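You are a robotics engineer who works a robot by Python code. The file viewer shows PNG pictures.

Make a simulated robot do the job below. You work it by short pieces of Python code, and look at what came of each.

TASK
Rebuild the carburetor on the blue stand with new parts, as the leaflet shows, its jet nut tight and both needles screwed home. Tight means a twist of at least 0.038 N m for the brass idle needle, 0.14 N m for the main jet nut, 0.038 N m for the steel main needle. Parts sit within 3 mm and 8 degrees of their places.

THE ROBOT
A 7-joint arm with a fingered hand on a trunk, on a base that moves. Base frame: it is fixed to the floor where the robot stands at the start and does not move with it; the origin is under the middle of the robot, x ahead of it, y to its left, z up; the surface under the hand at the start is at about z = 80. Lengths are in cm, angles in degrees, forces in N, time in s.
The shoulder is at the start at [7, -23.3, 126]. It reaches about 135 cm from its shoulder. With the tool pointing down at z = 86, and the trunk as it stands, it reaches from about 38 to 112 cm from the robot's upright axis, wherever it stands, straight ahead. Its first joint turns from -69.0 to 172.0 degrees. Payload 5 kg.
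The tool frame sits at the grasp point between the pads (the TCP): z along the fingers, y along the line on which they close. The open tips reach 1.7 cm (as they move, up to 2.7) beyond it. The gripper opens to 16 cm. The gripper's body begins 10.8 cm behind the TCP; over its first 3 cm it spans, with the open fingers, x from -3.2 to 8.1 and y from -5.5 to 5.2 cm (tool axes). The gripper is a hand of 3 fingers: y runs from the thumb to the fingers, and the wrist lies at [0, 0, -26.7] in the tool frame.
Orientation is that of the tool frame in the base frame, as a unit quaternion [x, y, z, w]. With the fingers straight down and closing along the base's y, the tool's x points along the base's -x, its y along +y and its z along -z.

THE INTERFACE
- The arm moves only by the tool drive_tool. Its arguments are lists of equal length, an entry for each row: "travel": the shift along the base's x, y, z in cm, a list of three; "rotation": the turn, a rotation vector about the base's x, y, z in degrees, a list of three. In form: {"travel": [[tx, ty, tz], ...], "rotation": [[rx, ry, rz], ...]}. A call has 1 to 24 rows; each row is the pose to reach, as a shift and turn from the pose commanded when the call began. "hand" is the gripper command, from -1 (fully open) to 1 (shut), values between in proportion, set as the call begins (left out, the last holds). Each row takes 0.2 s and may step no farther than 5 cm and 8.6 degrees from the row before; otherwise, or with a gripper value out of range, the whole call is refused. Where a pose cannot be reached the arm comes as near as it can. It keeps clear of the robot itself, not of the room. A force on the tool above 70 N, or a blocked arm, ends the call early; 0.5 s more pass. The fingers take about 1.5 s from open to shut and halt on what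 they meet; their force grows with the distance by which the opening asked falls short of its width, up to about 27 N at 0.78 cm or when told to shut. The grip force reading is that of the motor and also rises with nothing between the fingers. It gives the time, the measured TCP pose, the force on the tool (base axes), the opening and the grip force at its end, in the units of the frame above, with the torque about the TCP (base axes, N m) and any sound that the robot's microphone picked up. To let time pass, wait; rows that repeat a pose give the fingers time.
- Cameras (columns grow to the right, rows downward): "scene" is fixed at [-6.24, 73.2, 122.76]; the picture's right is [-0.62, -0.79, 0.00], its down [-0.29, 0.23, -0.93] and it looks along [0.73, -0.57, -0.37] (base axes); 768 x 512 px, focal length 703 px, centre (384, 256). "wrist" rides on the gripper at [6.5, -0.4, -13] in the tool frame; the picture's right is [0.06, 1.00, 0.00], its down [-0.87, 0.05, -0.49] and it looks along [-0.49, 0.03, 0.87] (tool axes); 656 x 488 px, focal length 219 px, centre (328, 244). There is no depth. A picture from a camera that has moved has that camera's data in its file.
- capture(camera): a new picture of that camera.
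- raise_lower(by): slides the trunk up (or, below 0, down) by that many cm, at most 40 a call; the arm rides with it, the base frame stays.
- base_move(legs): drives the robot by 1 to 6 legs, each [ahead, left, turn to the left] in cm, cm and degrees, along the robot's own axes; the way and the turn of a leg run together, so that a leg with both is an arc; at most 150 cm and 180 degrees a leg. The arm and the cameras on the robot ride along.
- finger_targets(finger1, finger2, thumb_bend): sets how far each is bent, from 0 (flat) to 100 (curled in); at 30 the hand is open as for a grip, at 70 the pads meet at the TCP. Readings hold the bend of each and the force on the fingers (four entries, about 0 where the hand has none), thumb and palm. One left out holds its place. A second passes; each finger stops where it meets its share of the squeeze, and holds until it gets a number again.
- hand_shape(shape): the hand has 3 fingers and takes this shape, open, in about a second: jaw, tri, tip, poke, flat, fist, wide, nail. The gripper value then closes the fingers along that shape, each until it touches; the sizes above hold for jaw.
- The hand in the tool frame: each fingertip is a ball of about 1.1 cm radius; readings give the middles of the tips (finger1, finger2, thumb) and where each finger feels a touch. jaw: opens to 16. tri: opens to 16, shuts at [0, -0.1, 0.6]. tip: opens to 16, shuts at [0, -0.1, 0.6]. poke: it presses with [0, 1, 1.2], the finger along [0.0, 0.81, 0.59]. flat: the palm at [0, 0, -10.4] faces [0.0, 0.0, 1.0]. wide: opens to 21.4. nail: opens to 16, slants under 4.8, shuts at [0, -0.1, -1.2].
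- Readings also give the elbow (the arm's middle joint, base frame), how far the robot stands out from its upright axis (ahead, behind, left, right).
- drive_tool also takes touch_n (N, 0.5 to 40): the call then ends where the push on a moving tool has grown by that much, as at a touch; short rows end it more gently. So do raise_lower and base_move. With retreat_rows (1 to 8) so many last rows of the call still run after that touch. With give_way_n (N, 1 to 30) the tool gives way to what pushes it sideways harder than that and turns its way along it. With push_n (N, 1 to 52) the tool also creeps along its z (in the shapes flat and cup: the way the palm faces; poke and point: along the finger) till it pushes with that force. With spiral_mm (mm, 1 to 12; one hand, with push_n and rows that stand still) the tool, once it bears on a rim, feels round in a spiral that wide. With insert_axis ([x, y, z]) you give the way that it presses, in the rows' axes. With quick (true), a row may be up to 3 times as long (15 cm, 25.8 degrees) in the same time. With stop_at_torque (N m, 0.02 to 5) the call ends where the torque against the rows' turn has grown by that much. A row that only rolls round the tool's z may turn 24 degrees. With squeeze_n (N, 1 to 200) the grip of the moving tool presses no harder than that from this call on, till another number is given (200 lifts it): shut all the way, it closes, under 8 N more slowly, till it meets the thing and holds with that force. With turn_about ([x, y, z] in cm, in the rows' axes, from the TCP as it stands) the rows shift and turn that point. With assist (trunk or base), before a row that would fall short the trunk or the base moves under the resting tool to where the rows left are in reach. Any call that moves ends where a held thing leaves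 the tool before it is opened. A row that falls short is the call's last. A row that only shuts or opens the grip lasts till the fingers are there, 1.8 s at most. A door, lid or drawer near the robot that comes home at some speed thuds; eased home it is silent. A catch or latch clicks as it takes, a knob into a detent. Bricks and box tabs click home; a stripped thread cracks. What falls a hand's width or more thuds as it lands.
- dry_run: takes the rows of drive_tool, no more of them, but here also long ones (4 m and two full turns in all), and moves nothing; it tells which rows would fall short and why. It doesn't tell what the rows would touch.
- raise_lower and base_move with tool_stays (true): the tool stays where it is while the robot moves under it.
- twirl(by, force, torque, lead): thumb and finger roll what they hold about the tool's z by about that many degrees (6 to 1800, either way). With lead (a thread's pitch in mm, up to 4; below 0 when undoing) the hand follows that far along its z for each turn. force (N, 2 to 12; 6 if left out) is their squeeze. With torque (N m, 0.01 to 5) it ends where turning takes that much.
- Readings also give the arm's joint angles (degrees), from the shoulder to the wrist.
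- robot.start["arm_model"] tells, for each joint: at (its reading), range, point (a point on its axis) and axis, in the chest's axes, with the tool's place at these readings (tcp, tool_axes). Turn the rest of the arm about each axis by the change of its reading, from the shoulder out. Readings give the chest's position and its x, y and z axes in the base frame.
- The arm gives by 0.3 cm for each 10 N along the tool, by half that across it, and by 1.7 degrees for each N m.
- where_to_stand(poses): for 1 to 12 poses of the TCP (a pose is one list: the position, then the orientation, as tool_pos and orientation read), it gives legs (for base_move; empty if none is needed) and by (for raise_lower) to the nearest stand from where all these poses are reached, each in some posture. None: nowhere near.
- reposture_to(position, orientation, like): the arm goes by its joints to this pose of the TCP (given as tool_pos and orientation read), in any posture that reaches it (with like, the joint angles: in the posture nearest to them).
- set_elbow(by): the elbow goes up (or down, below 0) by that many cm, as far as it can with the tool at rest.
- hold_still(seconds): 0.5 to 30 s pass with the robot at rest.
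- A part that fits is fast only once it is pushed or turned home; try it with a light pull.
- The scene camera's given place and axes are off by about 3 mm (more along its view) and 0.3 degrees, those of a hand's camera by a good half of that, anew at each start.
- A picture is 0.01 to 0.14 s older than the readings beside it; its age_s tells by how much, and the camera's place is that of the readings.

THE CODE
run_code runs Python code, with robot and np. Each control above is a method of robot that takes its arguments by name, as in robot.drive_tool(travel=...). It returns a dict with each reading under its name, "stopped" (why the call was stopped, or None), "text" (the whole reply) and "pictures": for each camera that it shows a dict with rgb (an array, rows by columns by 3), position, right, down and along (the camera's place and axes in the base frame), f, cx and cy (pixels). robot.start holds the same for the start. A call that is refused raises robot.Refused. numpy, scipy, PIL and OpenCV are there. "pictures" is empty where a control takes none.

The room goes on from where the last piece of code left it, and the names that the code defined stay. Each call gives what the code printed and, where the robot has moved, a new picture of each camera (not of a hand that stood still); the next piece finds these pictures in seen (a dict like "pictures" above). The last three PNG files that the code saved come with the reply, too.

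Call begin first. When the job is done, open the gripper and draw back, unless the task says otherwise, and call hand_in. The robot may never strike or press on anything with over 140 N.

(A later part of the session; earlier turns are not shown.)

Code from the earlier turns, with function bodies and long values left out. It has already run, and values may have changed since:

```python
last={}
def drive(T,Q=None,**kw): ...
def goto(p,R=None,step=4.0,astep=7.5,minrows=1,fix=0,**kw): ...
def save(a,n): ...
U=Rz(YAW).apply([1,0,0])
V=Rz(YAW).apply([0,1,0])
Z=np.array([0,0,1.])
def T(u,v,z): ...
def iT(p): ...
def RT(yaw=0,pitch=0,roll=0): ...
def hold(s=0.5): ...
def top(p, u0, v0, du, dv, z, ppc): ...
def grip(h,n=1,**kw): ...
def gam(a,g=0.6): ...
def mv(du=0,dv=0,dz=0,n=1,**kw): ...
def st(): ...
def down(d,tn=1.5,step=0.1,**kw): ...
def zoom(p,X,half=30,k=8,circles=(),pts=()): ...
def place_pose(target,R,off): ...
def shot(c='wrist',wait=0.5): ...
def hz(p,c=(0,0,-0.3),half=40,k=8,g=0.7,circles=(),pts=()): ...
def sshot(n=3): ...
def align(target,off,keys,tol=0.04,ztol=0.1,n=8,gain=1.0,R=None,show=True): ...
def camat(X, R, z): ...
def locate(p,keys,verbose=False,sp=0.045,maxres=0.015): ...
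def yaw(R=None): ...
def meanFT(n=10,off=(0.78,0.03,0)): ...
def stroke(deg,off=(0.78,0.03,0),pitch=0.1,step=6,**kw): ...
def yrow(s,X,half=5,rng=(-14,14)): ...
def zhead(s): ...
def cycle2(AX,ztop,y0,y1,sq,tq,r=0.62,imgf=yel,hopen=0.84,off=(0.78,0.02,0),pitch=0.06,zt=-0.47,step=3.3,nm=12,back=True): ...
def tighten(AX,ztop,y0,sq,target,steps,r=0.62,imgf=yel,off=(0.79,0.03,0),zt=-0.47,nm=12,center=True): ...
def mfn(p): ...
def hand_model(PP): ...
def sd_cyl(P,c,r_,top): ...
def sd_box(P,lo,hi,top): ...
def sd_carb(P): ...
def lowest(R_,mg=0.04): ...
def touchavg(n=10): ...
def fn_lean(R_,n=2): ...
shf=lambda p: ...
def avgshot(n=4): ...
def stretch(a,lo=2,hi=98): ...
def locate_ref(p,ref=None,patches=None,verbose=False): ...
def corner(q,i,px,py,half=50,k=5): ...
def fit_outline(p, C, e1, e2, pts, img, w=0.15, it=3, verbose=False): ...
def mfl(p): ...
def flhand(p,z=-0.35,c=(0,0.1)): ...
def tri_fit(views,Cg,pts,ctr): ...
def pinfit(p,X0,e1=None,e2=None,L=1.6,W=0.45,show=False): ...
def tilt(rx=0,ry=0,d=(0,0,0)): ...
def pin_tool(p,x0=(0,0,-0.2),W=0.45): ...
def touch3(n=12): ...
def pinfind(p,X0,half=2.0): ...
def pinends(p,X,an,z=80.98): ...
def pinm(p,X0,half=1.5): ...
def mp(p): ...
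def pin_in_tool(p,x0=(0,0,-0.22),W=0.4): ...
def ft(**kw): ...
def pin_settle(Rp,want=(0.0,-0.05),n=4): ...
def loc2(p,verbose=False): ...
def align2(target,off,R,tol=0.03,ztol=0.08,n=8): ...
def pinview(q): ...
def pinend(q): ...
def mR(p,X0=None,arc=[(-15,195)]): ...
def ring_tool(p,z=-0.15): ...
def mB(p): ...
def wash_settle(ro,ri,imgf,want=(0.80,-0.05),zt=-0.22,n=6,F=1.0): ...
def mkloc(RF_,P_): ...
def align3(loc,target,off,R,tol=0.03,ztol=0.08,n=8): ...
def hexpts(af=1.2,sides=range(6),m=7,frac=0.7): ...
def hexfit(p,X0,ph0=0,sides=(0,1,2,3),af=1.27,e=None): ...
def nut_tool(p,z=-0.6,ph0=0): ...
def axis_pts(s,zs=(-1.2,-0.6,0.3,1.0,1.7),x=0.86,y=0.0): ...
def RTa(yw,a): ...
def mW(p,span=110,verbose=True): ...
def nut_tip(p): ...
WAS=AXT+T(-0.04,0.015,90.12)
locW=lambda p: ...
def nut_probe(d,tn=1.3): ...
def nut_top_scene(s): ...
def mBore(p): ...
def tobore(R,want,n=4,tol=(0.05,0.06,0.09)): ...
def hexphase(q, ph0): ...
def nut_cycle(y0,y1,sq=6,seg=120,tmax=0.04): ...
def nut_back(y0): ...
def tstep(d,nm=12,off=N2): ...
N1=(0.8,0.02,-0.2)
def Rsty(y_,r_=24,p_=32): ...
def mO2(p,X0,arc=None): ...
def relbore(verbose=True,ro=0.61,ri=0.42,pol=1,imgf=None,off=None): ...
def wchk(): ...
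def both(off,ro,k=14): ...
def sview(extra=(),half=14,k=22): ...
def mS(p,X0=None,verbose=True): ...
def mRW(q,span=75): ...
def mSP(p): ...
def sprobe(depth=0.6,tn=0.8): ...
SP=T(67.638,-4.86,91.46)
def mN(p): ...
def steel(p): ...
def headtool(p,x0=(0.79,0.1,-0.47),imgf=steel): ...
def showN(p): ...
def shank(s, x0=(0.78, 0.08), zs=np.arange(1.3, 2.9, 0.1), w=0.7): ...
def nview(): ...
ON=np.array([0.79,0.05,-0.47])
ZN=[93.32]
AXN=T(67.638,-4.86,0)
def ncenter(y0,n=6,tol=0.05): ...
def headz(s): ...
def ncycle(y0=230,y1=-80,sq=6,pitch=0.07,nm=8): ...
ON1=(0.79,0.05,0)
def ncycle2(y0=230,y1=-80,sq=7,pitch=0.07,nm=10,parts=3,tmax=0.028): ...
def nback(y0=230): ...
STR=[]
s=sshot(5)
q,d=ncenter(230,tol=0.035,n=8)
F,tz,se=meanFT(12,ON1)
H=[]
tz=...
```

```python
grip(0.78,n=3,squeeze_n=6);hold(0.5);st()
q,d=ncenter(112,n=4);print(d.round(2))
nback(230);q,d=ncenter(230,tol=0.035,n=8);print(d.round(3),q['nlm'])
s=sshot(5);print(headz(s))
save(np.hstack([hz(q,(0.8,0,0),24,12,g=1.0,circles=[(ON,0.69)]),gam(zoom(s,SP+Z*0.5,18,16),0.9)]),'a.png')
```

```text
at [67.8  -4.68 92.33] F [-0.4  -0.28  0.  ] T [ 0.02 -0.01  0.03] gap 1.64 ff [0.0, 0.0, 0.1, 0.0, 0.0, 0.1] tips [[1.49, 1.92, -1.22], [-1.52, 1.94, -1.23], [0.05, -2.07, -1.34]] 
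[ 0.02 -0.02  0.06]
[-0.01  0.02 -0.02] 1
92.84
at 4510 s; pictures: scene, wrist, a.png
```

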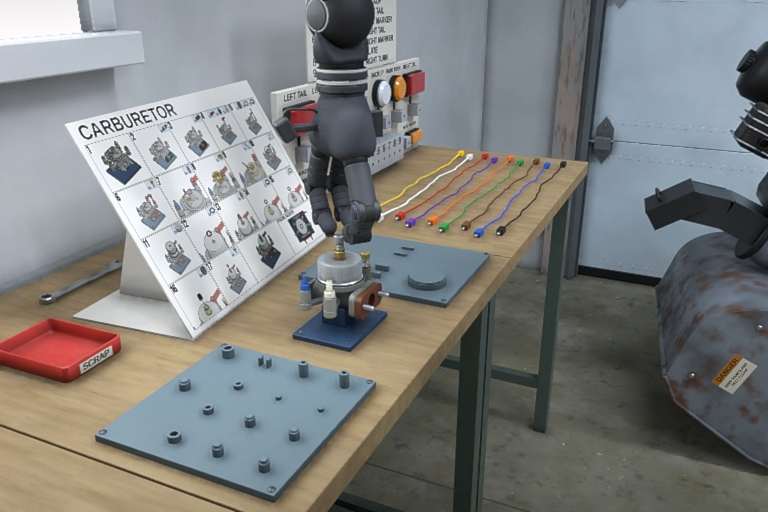

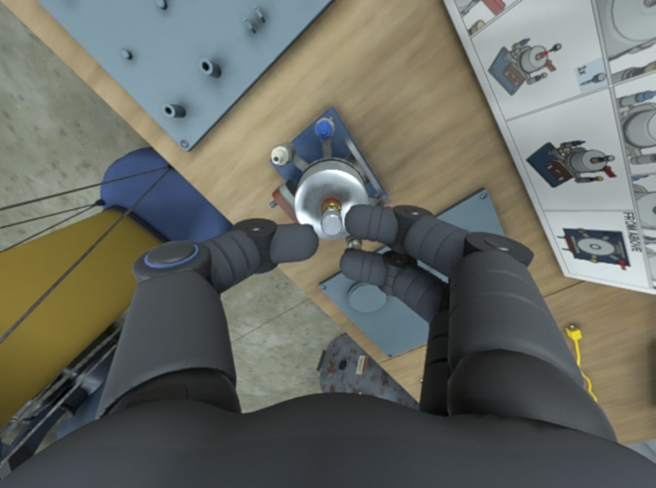

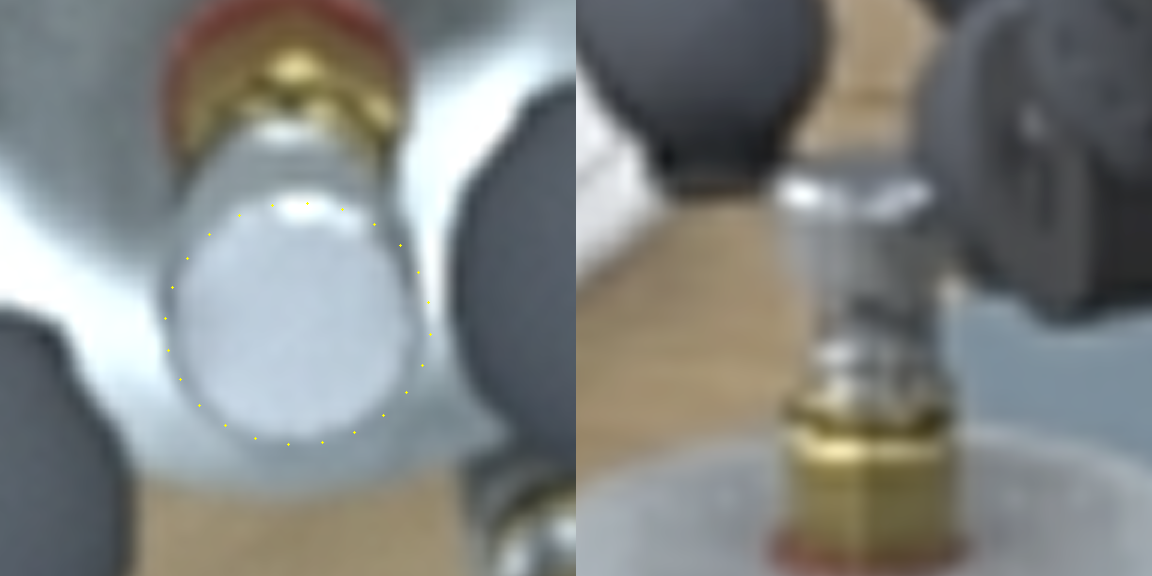

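```python
grip(0.72,n=2);mv(0,0,3.0,n=4)
goto(place_pose(SP+Z*5,RT(150),(3,0,0)),RT(150),step=2,astep=8)
goto(place_pose(SP+Z*5,RT(70),(3,0,0)),RT(70),step=2,astep=8)
goto(place_pose(SP+Z*2.6,RT(70),(-1.5,0,0)),RT(70),step=1,fix=1,touch_n=2)
q=locate(avgshot(4),['wtop','ihead']);s=sshot(6)
def hexov(ph,z,R_=0.75):
    return [AXN+Z*z+R_*(np.cos(np.radians(ph+60*k))*U+np.sin(np.radians(ph+60*k))*V) for k in range(6)]
save(np.hstack([gam(zoom(q,AXN+Z*90.8,18,16,(),hexov(44.2,90.93)),0.9),gam(zoom(s,AXN+Z*91.0,12,24,(),hexov(44.2,90.93)),0.9)]),'a.png')
```

```text
at 4521 s; pictures: scene, wrist, a.png
```

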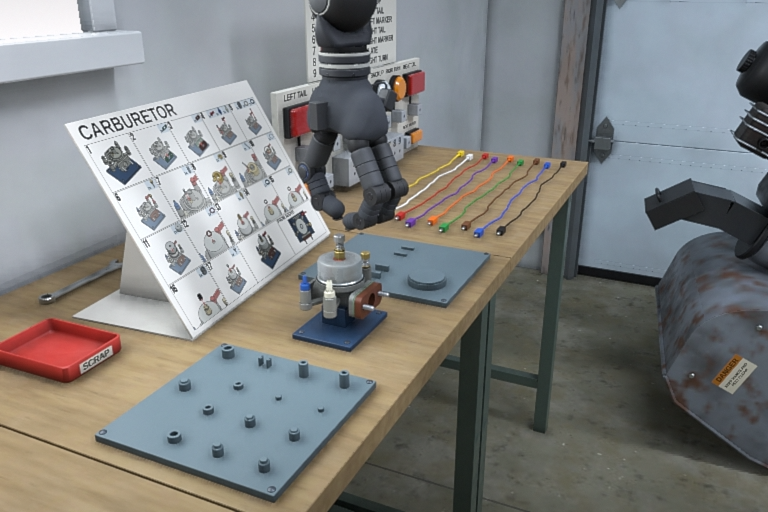

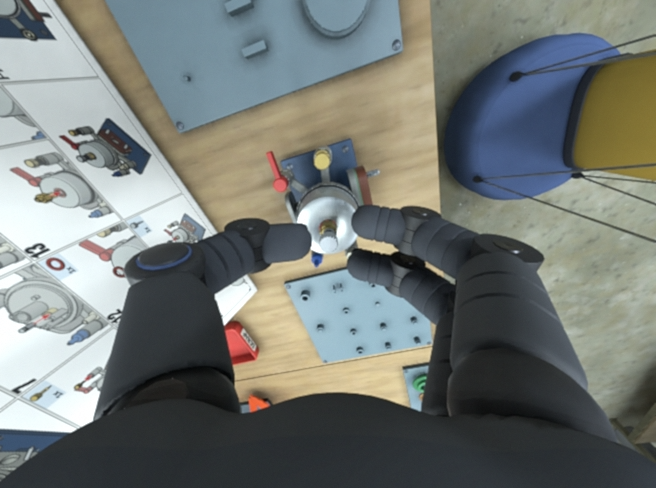

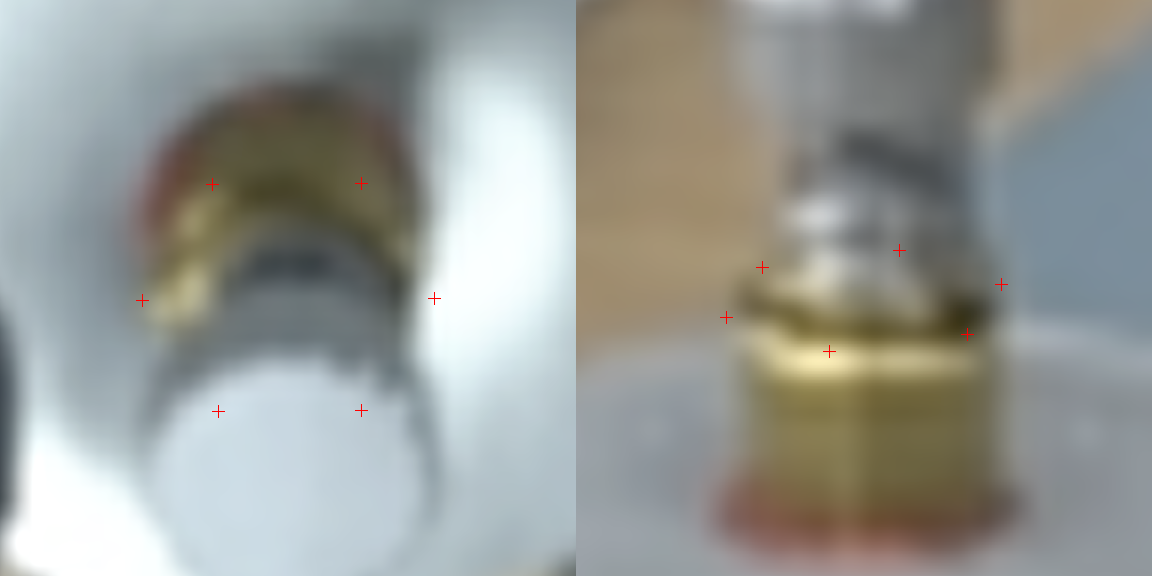

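```python
def hexviews(yaws):
    out=[]
    for y_ in yaws:
        R=RT(y_);goto(place_pose(SP+Z*2.8,R,(0.0,0,0)),R,step=2,astep=8);goto(place_pose(SP+Z*1.8,R,(-0.5,0,0)),R,step=1,fix=1,touch_n=2)
        out.append(locate(avgshot(4),['wtop','ihead']))
    return out
grip(0.66,n=2)
HV=hexviews((70,10,-50,-50+120,130,190))
HV=HV[:3]+HV[4:]
ims=[]
for q in HV:
    ims.append(gam(zoom(q,AXN+Z*90.6,16,14,(),hexov(44.2,90.13)+hexov(44.2,90.95)),0.9))
ims.append(gam(zoom(sshot(6),AXN+Z*91.0,14,16),0.9))
save(np.vstack([np.hstack(ims[:3]),np.hstack(ims[3:6])]),'a.png')
```

```text
at 4546 s; pictures: scene, wrist, a.png
```

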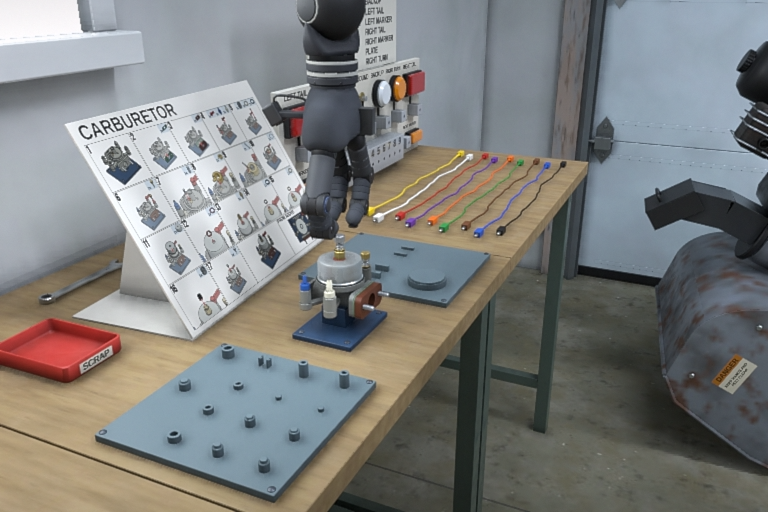

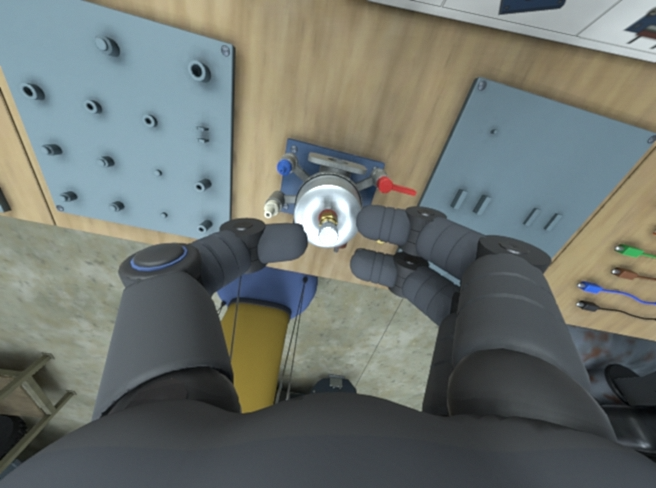

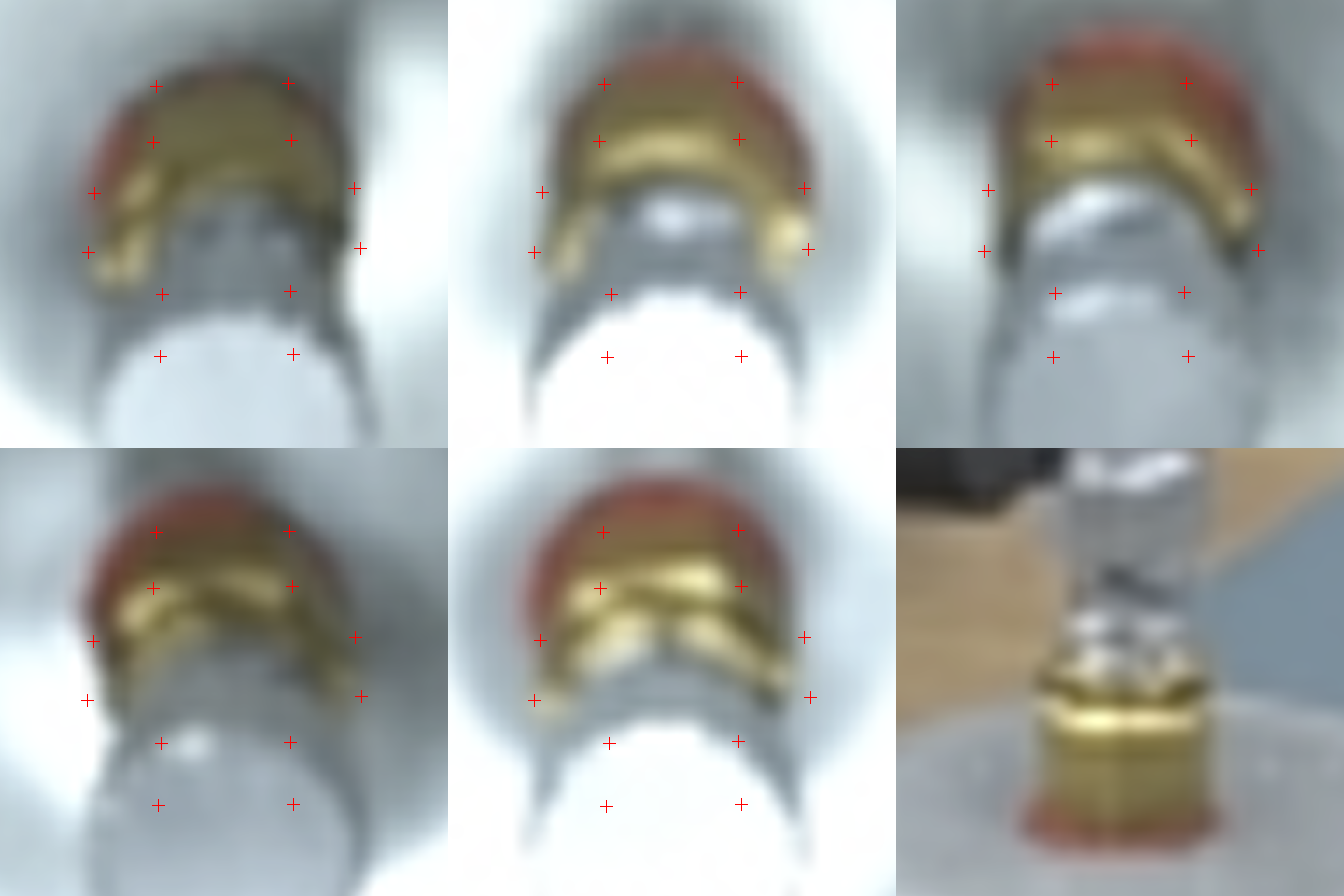

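```python
for y_ in (140,95):
    R=RT(y_);goto(place_pose(SP+Z*2.6,R,(0.8,0.02,0)),R,step=2,astep=8)
grip(0.72,n=2)
q,d=align(AXN+Z*93.3,(0.8,0.02,0),['wtop','ihead'],tol=0.06,ztol=0.2,n=4,R=R,show=False);print(d.round(2),q['nlm'])
r=down(2.6,tn=1.5,step=0.15);print(r['stopped']);st()
q,d=align(AXN+Z*90.33,(0.8,0.04,0),['wtop','ihead'],tol=0.04,ztol=0.08,n=8,R=R);st()
Xw,res,n=mRW(q);print('red washer',iT(Xw-WAS).round(3),res)
s=sshot()
save(np.hstack([hz(q,(0.8,0,-1.0),26,12,g=0.9,circles=[((0.8,0.04,-2.5),0.69),((0.8,0.04,0.2),0.78)]),gam(zoom(s,AXN+Z*91.2,26,12),0.8)]),'a.png')
```

```text
[ 0.03  0.04 -0.01] 2
None
at [67.63 -4.01 90.58] F [ 0.32  0.85 -0.5 ] T [-0.02 -0.01  0.01] gap 2.21 ff [0.0, 0.0, 0.0, 0.1, 0.1, 0.1] tips [[1.51, 2.2, -1.15], [-1.52, 2.19, -1.21], [-0.01, -2.28, -1.35]] 
  err [0.027, -0.033, -0.349] 2
  err [-0.018, 0.004, -0.079] 2
at [67.71 -3.99 90.36] F [-0.38 -0.02  0.24] T [ 0.02  0.01 -0.01] gap 2.21 ff [0.1, 0.0, 0.0, 0.0, 0.0, 0.0] tips [[1.51, 2.2, -1.15], [-1.52, 2.19, -1.21], [-0.01, -2.28, -1.35]] 
red washer [ 0.1  -0.12  0.  ] 0.008322317041152952
at 4558 s; pictures: scene, wrist, a.png
```

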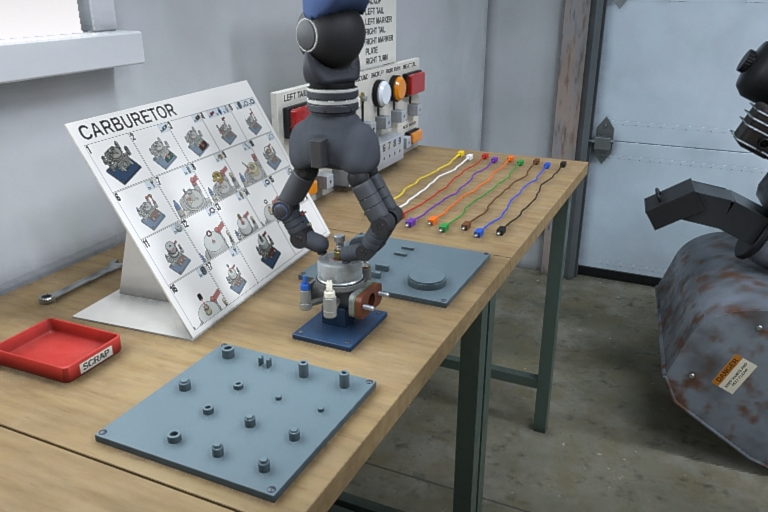

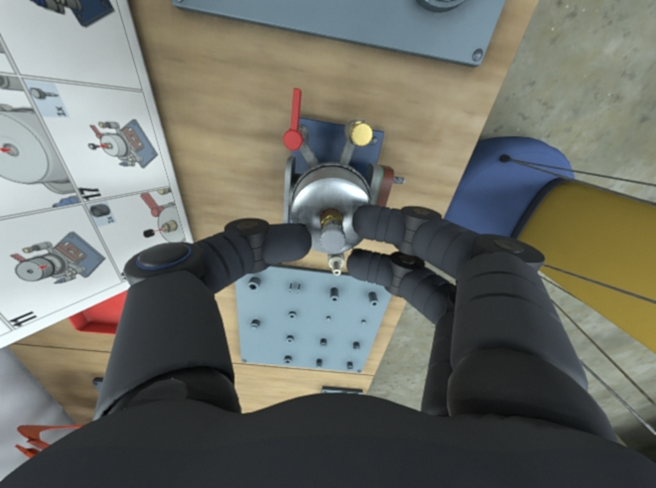

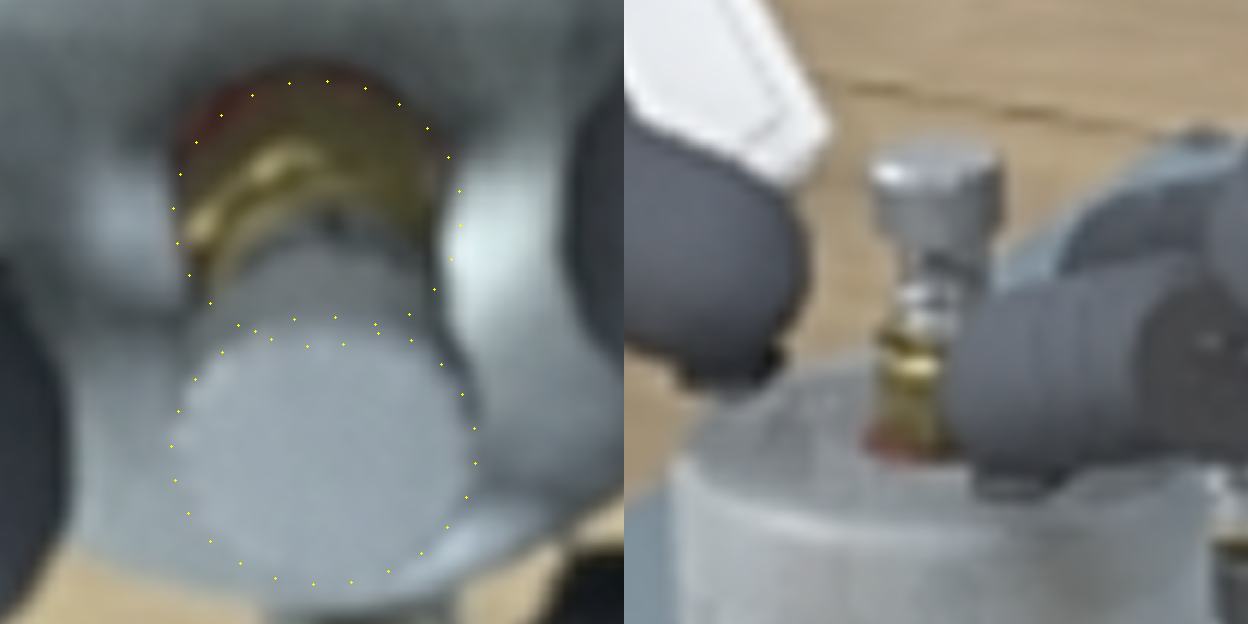

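```python
grip(1.0,n=3,squeeze_n=6);hold(1.5);st()
tc=last.get('touch')
if tc and tc[0] and tc[2] and tc[0][2]>-0.6 and tc[2][2]>-0.7:
    grip(1.0,n=3,squeeze_n=24);hold(1.5);st()
    F,tz,se=meanFT(6,N1);print('gripped',F,tz,se)
    hist=[]
    for i in range(8):
        tz=tstep(3,nm=6,off=N1);hist.append(tz)
        if tz>0.175 or (len(hist)>2 and tz<max(hist)-0.04): break
s=sshot()
save(np.hstack([hz(shot(),(0.8,0,-1.0),26,12,g=0.9),gam(zoom(s,AXN+Z*91.2,26,12),0.8)]),'a.png')
```

```text
at [67.54 -3.99 90.36] F [-1.61  0.23  1.79] T [ 0.   -0.01 -0.03] gap 0.11 ff [5.4, 0.0, 0.0, 0.0, 3.7, 0.0] tips [[1.48, 1.23, -1.09], [-1.49, 0.64, -1.26], [0.08, -1.45, -1.34]] {'touch': [[0.88, 0.7, -0.18], None, [0.72, -0.55, -0.39]]}
at [67.77 -3.86 90.39] F [1.03 0.25 3.45] T [-0.06  0.03  0.01] gap 0.0 ff [16.4, 0.0, 0.1, 0.0, 20.3, 0.0] tips [[1.56, 1.43, -1.02], [-1.52, -0.02, -1.49], [0.02, -1.3, -1.29]] {'touch': [[0.93, 0.76, -0.03], None, [0.49, -0.49, -0.28]]}
gripped [1.19 0.28 3.42] 0.007 0.0019
yaw 92.0 F [1.72 0.23 3.63] Tz 0.1245 +- 0.006 gap  [19.6, 0.0, 0.0, 0.1, 23.8, 0.0] [[0.91, 0.84, 0.0], None, [0.53, -0.53, -0.34]] 
yaw 89.0 F [4.79 1.16 3.29] Tz 0.0971 +- 0.0077 gap  [18.6, 0.1, 0.0, 0.1, 25.4, 0.0] [[0.86, 0.75, 0.02], None, [0.56, -0.47, -0.16]] 
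yaw 86.1 F [2.12 0.3  3.55] Tz 0.17 +- 0.0073 gap  [22.0, 0.1, 0.0, 0.1, 25.9, 0.0] [[0.96, 0.82, 0.06], None, [0.61, -0.53, -0.2]] 
yaw 83.0 F [1.51 0.28 3.78] Tz 0.2017 +- 0.0081 gap  [23.5, 0.1, 0.0, 0.0, 27.2, 0.1] [[0.88, 0.87, 0.03], None, [0.57, -0.54, -0.19]]
at 4583 s; pictures: scene, wrist, a.png
```

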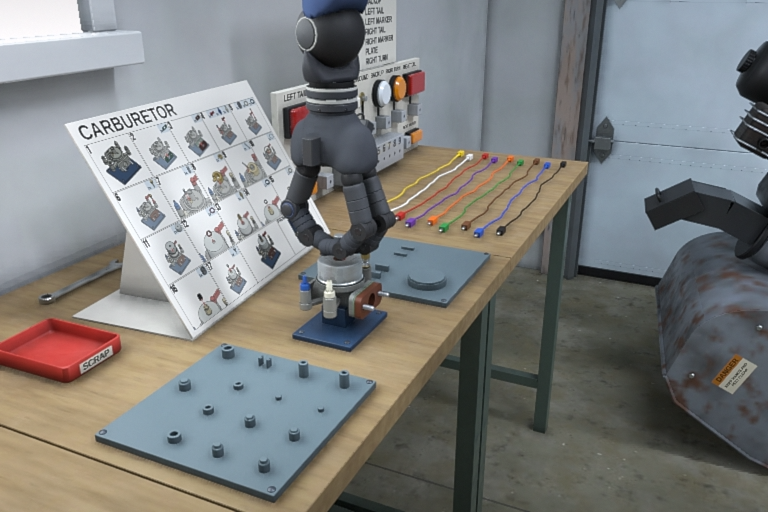

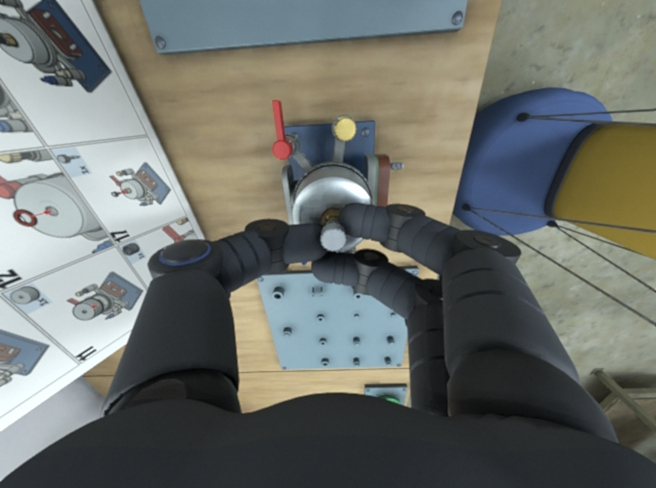

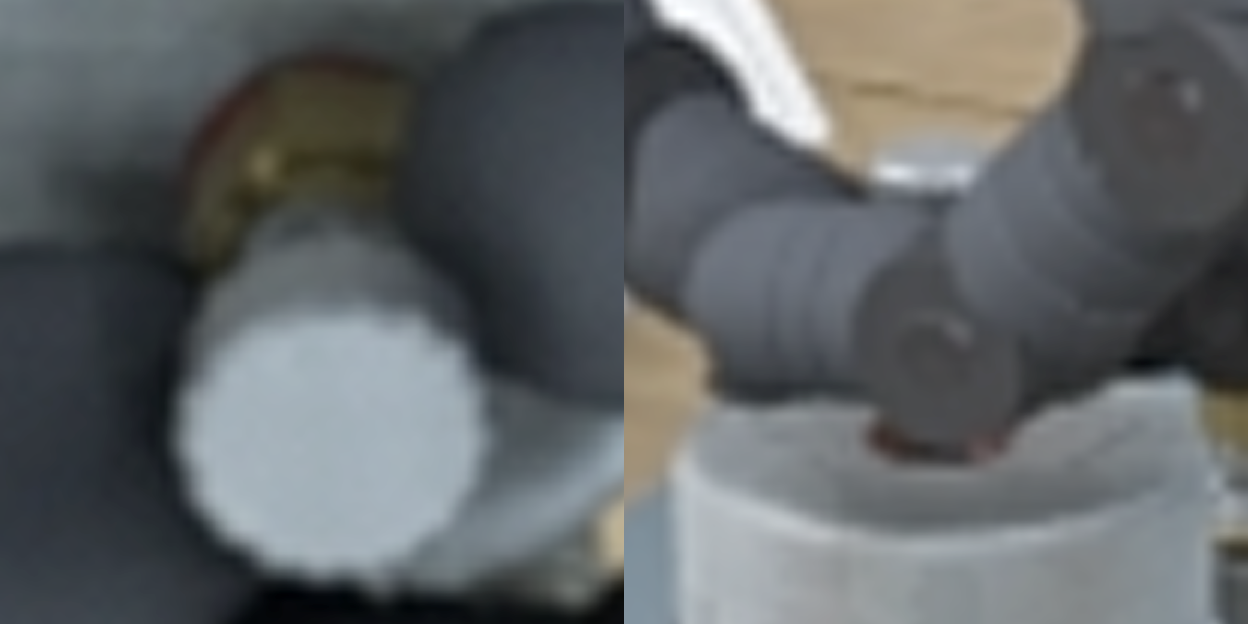

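```python
grip(0.72,n=3,squeeze_n=6);hold(0.5);st()
q,d=align(AXN+Z*90.45,(0.8,0.04,0),['wtop','ihead'],tol=0.1,ztol=0.2,n=3,R=RT(yaw()),show=False)
r=drive([Z*0.3*(i+1) for i in range(11)],touch_n=2);print(r['stopped']);st()
grip(0.66,n=2)
HV2=hexviews((70,130,190))
ims=[gam(zoom(q,AXN+Z*90.6,16,12,(),hexov(44.2,90.95)),0.9) for q in HV2];ims.append(gam(zoom(sshot(6),AXN+Z*91.0,12,16),0.9))
old=[gam(zoom(q,AXN+Z*90.6,16,12,(),hexov(44.2,90.95)),0.9) for q in (HV[0],HV[3],HV[4])];old.append(ims[3]*0)
save(np.vstack([np.hstack(old),np.hstack(ims)]),'a.png')
```

```text
at [67.88 -4.06 90.46] F [-0.17 -0.04 -0.26] T [-0.04  0.   -0.01] gap 2.22 ff [0.1, 0.0, 0.0, 0.0, 0.1, 0.1] tips [[1.44, 2.24, -1.21], [-1.5, 2.08, -1.18], [-0.03, -2.28, -1.3]] 
None
at [67.86 -3.91 93.65] F [ 0.27 -0.14  0.3 ] T [ 0.04 -0.04 -0.01] gap 2.22 ff [0.1, 0.0, 0.0, 0.0, 0.1, 0.0] tips [[1.44, 2.24, -1.21], [-1.5, 2.08, -1.18], [-0.03, -2.28, -1.3]]
at 4603 s; pictures: scene, wrist, a.png
```

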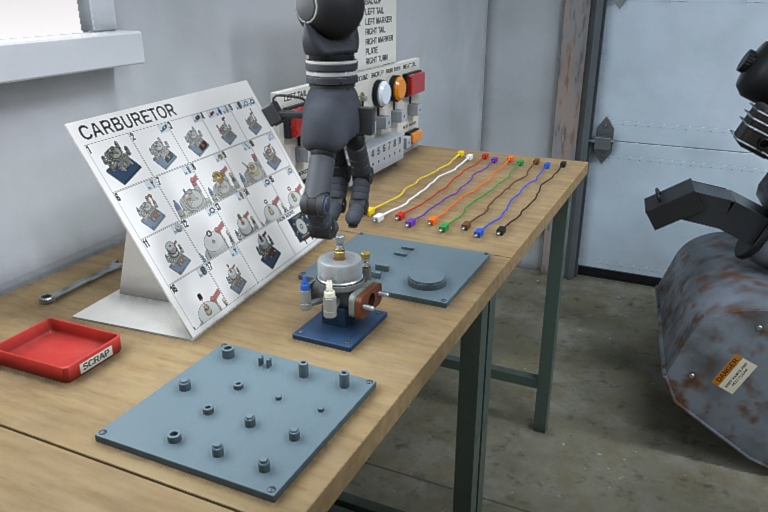

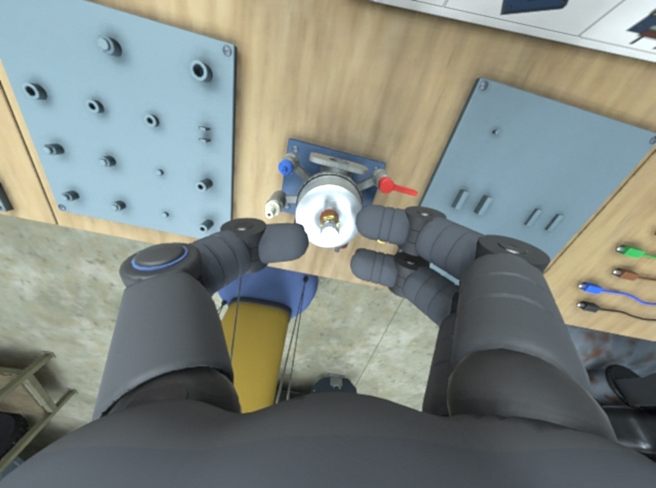

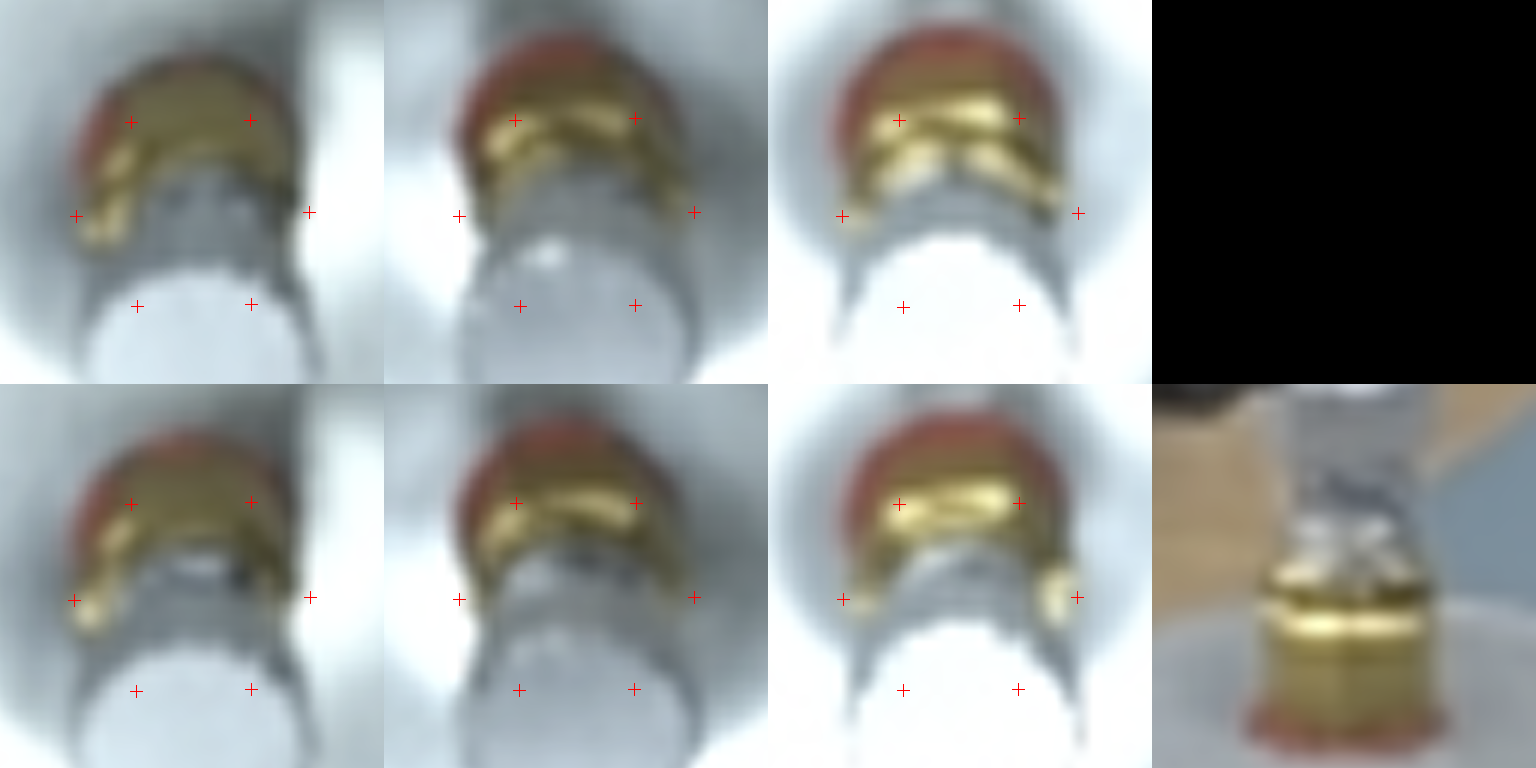

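```python
grip(0.8,n=2)
goto(place_pose(AXN+Z*93.9,RT(228),ON),RT(228),step=1,astep=7)
q,d=ncenter(228,tol=0.035,n=9);print(d.round(3),q['nlm'])
a=hz(q,(0.8,0,0),24,10,g=1.0,circles=[(ON,0.69)])
grip(1.0,n=3,squeeze_n=18);hold(2.0);F,tz,se=meanFT(10,ON1);print('gripped',F,tz,se,last['finger forces'],last['touch'])
H=[]
for d_ in (2.5,2.5,3,3,4,4,5,5):
    tz=tstep(d_,nm=12,off=ON1);H.append(tz)
    if tz>0.058 or np.linalg.norm(last['mean force'][:2])>6: break
save(np.hstack([a,hz(shot(),(0.8,0,0),24,10,g=1.0,circles=[(ON,0.69)])]),'a.png')
```

```text
[-0.   -0.01 -0.03] 1
gripped [-2.28  1.58  2.41] -0.0265 0.0047 [11.3, 0.1, 0.0, 0.0, 13.9, 0.0] [[0.93, 0.76, -0.03], None, [0.59, -0.53, -0.24]]
yaw 225.8 F [-3.03  0.85  3.79] Tz 0.0122 +- 0.005 gap  [11.3, 0.1, 0.1, 0.0, 14.3, 0.0] [[0.88, 0.73, -0.16], None, [0.64, -0.68, -0.27]] 
yaw 223.2 F [-2.81  1.27  2.66] Tz 0.0031 +- 0.0061 gap  [12.3, 0.1, 0.0, 0.0, 15.0, 0.0] [[0.89, 0.78, -0.11], None, [0.65, -0.54, -0.23]] 
yaw 220.0 F [-2.72  1.79  0.82] Tz 0.0292 +- 0.0058 gap  [11.1, 0.0, 0.0, 0.0, 14.3, 0.0] [[0.83, 0.8, -0.07], None, [0.64, -0.59, -0.07]] 
yaw 217.1 F [-0.62  2.8   2.38] Tz 0.0347 +- 0.0051 gap  [12.0, 0.0, 0.0, 0.0, 14.6, 0.0] [[0.84, 0.79, -0.13], None, [0.72, -0.54, -0.06]] 
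yaw 213.2 F [-3.48  1.76  1.09] Tz 0.0518 +- 0.0054 gap  [12.0, 0.1, 0.1, 0.0, 15.8, 0.1] [[0.95, 0.81, -0.1], None, [0.67, -0.51, -0.11]] 
yaw 209.3 F [-2.8   1.73  1.79] Tz 0.0547 +- 0.0065 gap  [13.0, 0.0, 0.0, 0.0, 16.2, 0.0] [[0.95, 0.86, -0.15], None, [0.71, -0.61, -0.14]] 
yaw 204.3 F [-3.17  2.06  1.37] Tz 0.0501 +- 0.0101 gap  [12.8, 0.1, 0.0, 0.1, 16.4, 0.0] [[0.87, 0.85, -0.05], None, [0.75, -0.59, -0.13]] 
yaw 199.6 F [-3.83  1.99  1.66] Tz 0.044 +- 0.0039 gap  [12.5, 0.0, 0.0, 0.0, 16.8, 0.0] [[1.04, 0.78, -0.15], None, [0.73, -0.63, -0.14]]
at 4673 s; pictures: scene, wrist, a.png
```

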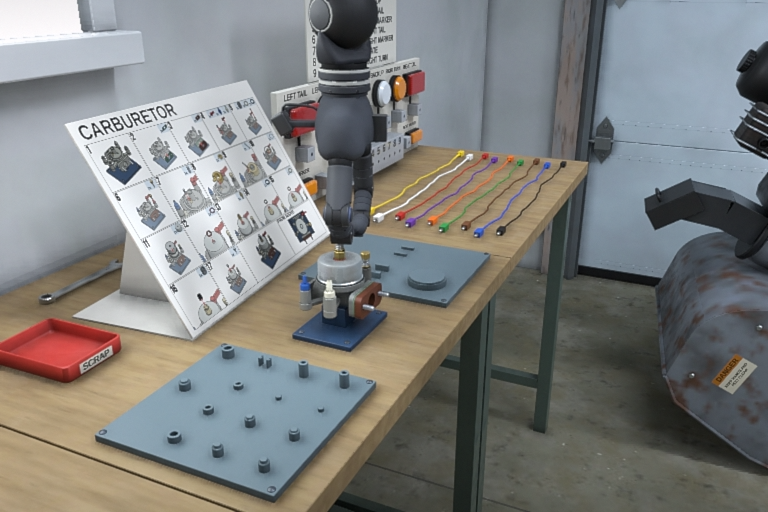

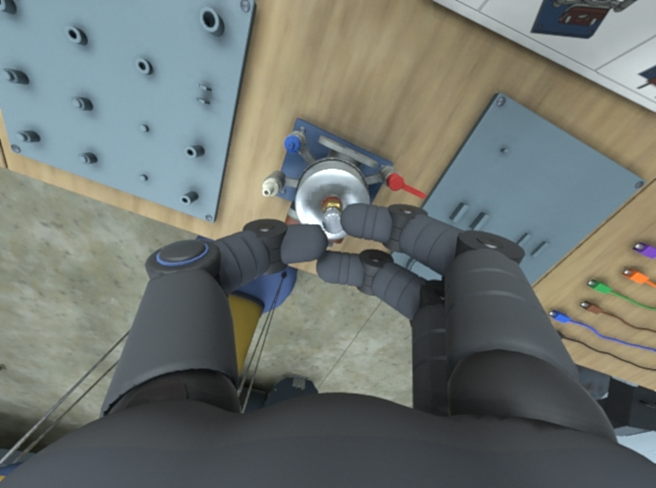

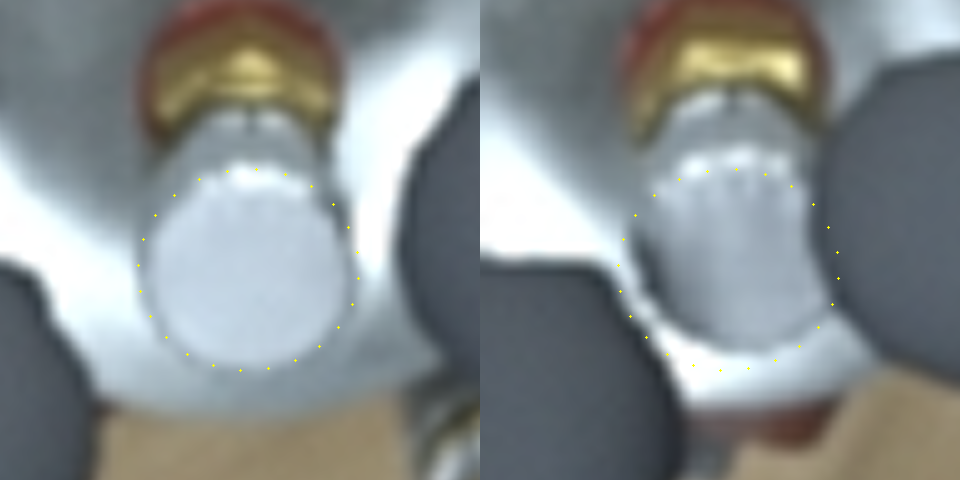

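```python
grip(1.0,n=3,squeeze_n=22);hold(1.5);F,tz,se=meanFT(12,ON1);print('gripped',F,tz,se,last['finger forces'],last['touch'])
for d_ in (3,3,3,4):
    tz=tstep(d_,nm=16,off=(0.86,0.1,0));H.append(tz)
    if tz>0.058 or np.linalg.norm(last['mean force'][:2])>7: break
print(last['text'][-400:])
save(hz(shot(),(0.8,0,0),24,10,g=1.0,circles=[(ON,0.69)]),'a.png')
```

```text
gripped [-3.93  1.86  1.58] 0.0356 0.0062 [14.0, 0.0, 0.0, 0.0, 18.8, 0.1] [[1.05, 0.83, -0.18], None, [0.6, -0.69, -0.16]]
yaw 196.2 F [-6.75  1.14  2.03] Tz 0.0487 +- 0.0031 gap  [13.6, 0.0, 0.1, 0.0, 19.5, 0.0] [[1.06, 0.82, -0.1], None, [0.53, -0.6, -0.17]] 
yaw 193.2 F [-7.15  0.95  2.06] Tz 0.0434 +- 0.0067 gap  [13.7, 0.0, 0.0, 0.0, 19.7, 0.0] [[1.07, 0.84, -0.16], None, [0.67, -0.59, -0.29]] 
]
touch: [[1.07, 0.84, -0.16], -, [0.67, -0.59, -0.29]]
joint angles: [117.6, 30.7, -125.6, 107.6, -63.5, 16.0, -120.1]
elbow: [55.99, -13.34, 145.82]
trunk travel left (down, up): [-63.5, 30.5]
robot x, y, heading: [-12.72, 7.12, 26.8]
stands out: [83.6, 28.0, 28.0, 59.4]
chest position: [-12.02, 6.9, 124.5]
chest axes: [[0.8919, 0.4523, -0.0039], [-0.4523, 0.8919, 0.0033], [0.005, -0.0012, 1.0]]
at 4699 s; pictures: scene, wrist, a.png
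```

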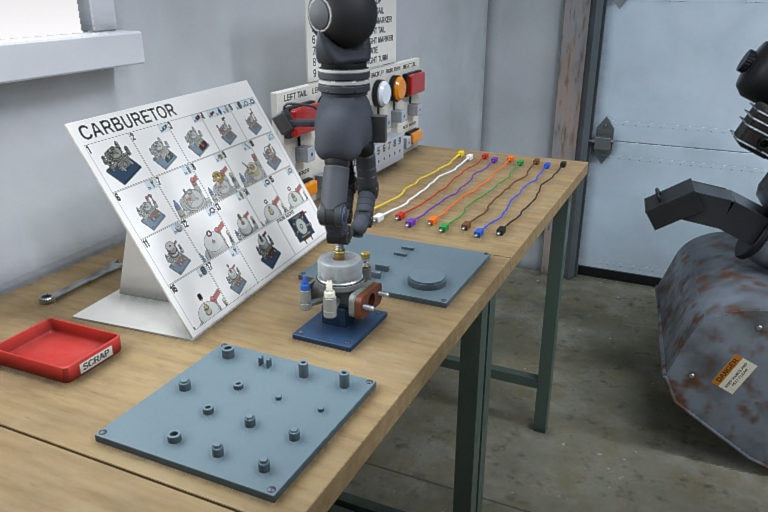

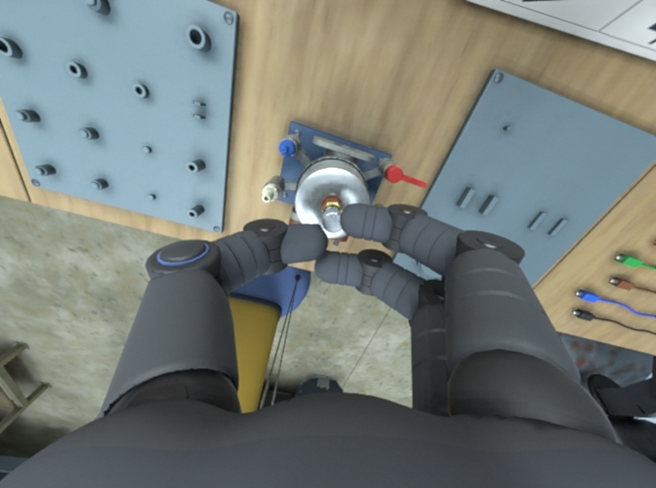

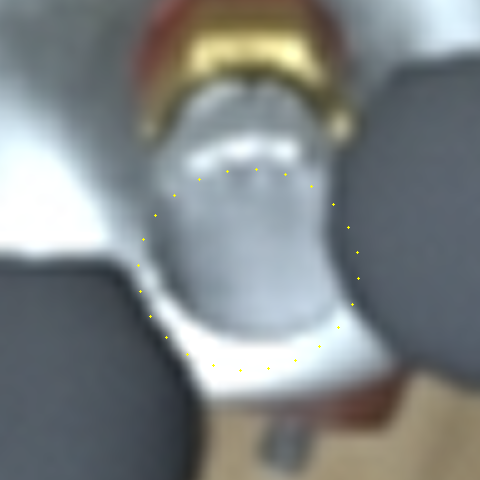

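```python
grip(0.76,n=3,squeeze_n=6);hold(0.5);st()
r=drive([Z*0.3*(i+1) for i in range(10)],touch_n=2);print(r['stopped'])
grip(0.5,n=2)
FV=[]
R=RT(180);goto(camat(AXN,R,96),R,step=2,astep=7,fix=1);FV.append(locate(avgshot(4),['wtop','ihead']))
R=RT(90);goto(camat(AXN,R,96)+Z*0.5,R,step=2,astep=7);goto(camat(AXN+T(-4.0,0,0),R,96),R,step=2,fix=1);FV.append(locate(avgshot(4),['wtop','ihead']))
R=RT(0);goto(camat(AXN+T(-4.0,0,0),R,96),R,step=2,astep=7,fix=1);FV.append(locate(avgshot(4),['wtop','ihead']))
goto(camat(AXN+T(-11.0,0,0),R,96),R,step=2,astep=7,fix=1);FV.append(locate(avgshot(4),['wtop','ihead']))
print([q['nlm'] for q in FV])
save(np.hstack([gam(top(FV[0],67.5,-5,16,16,87.5,45),0.9),gam(top(FV[2],66,-5,16,16,86.35,45),0.9)]),'a.png')
s=sshot(6)
save(np.hstack([gam(zoom(FV[3],AXN+Z*86,80,5),0.8),gam(zoom(s,AXN+Z*86.5,66,6)[:792,:792] if False else zoom(s,AXN+Z*86.5,80,5),0.8)]),'b.png')
```

```text
at [66.55 -5.1  92.47] F [-0.01  0.16  0.11] T [-0.   -0.02 -0.01] gap 1.86 ff [0.1, 0.0, 0.0, 0.0, 0.0, 0.1] tips [[1.46, 1.97, -1.24], [-1.53, 1.98, -1.23], [-0.08, -2.22, -1.35]] 
None
[2, 2, 2, 1]
at 4720 s; pictures: scene, wrist, a.png, b.png
```

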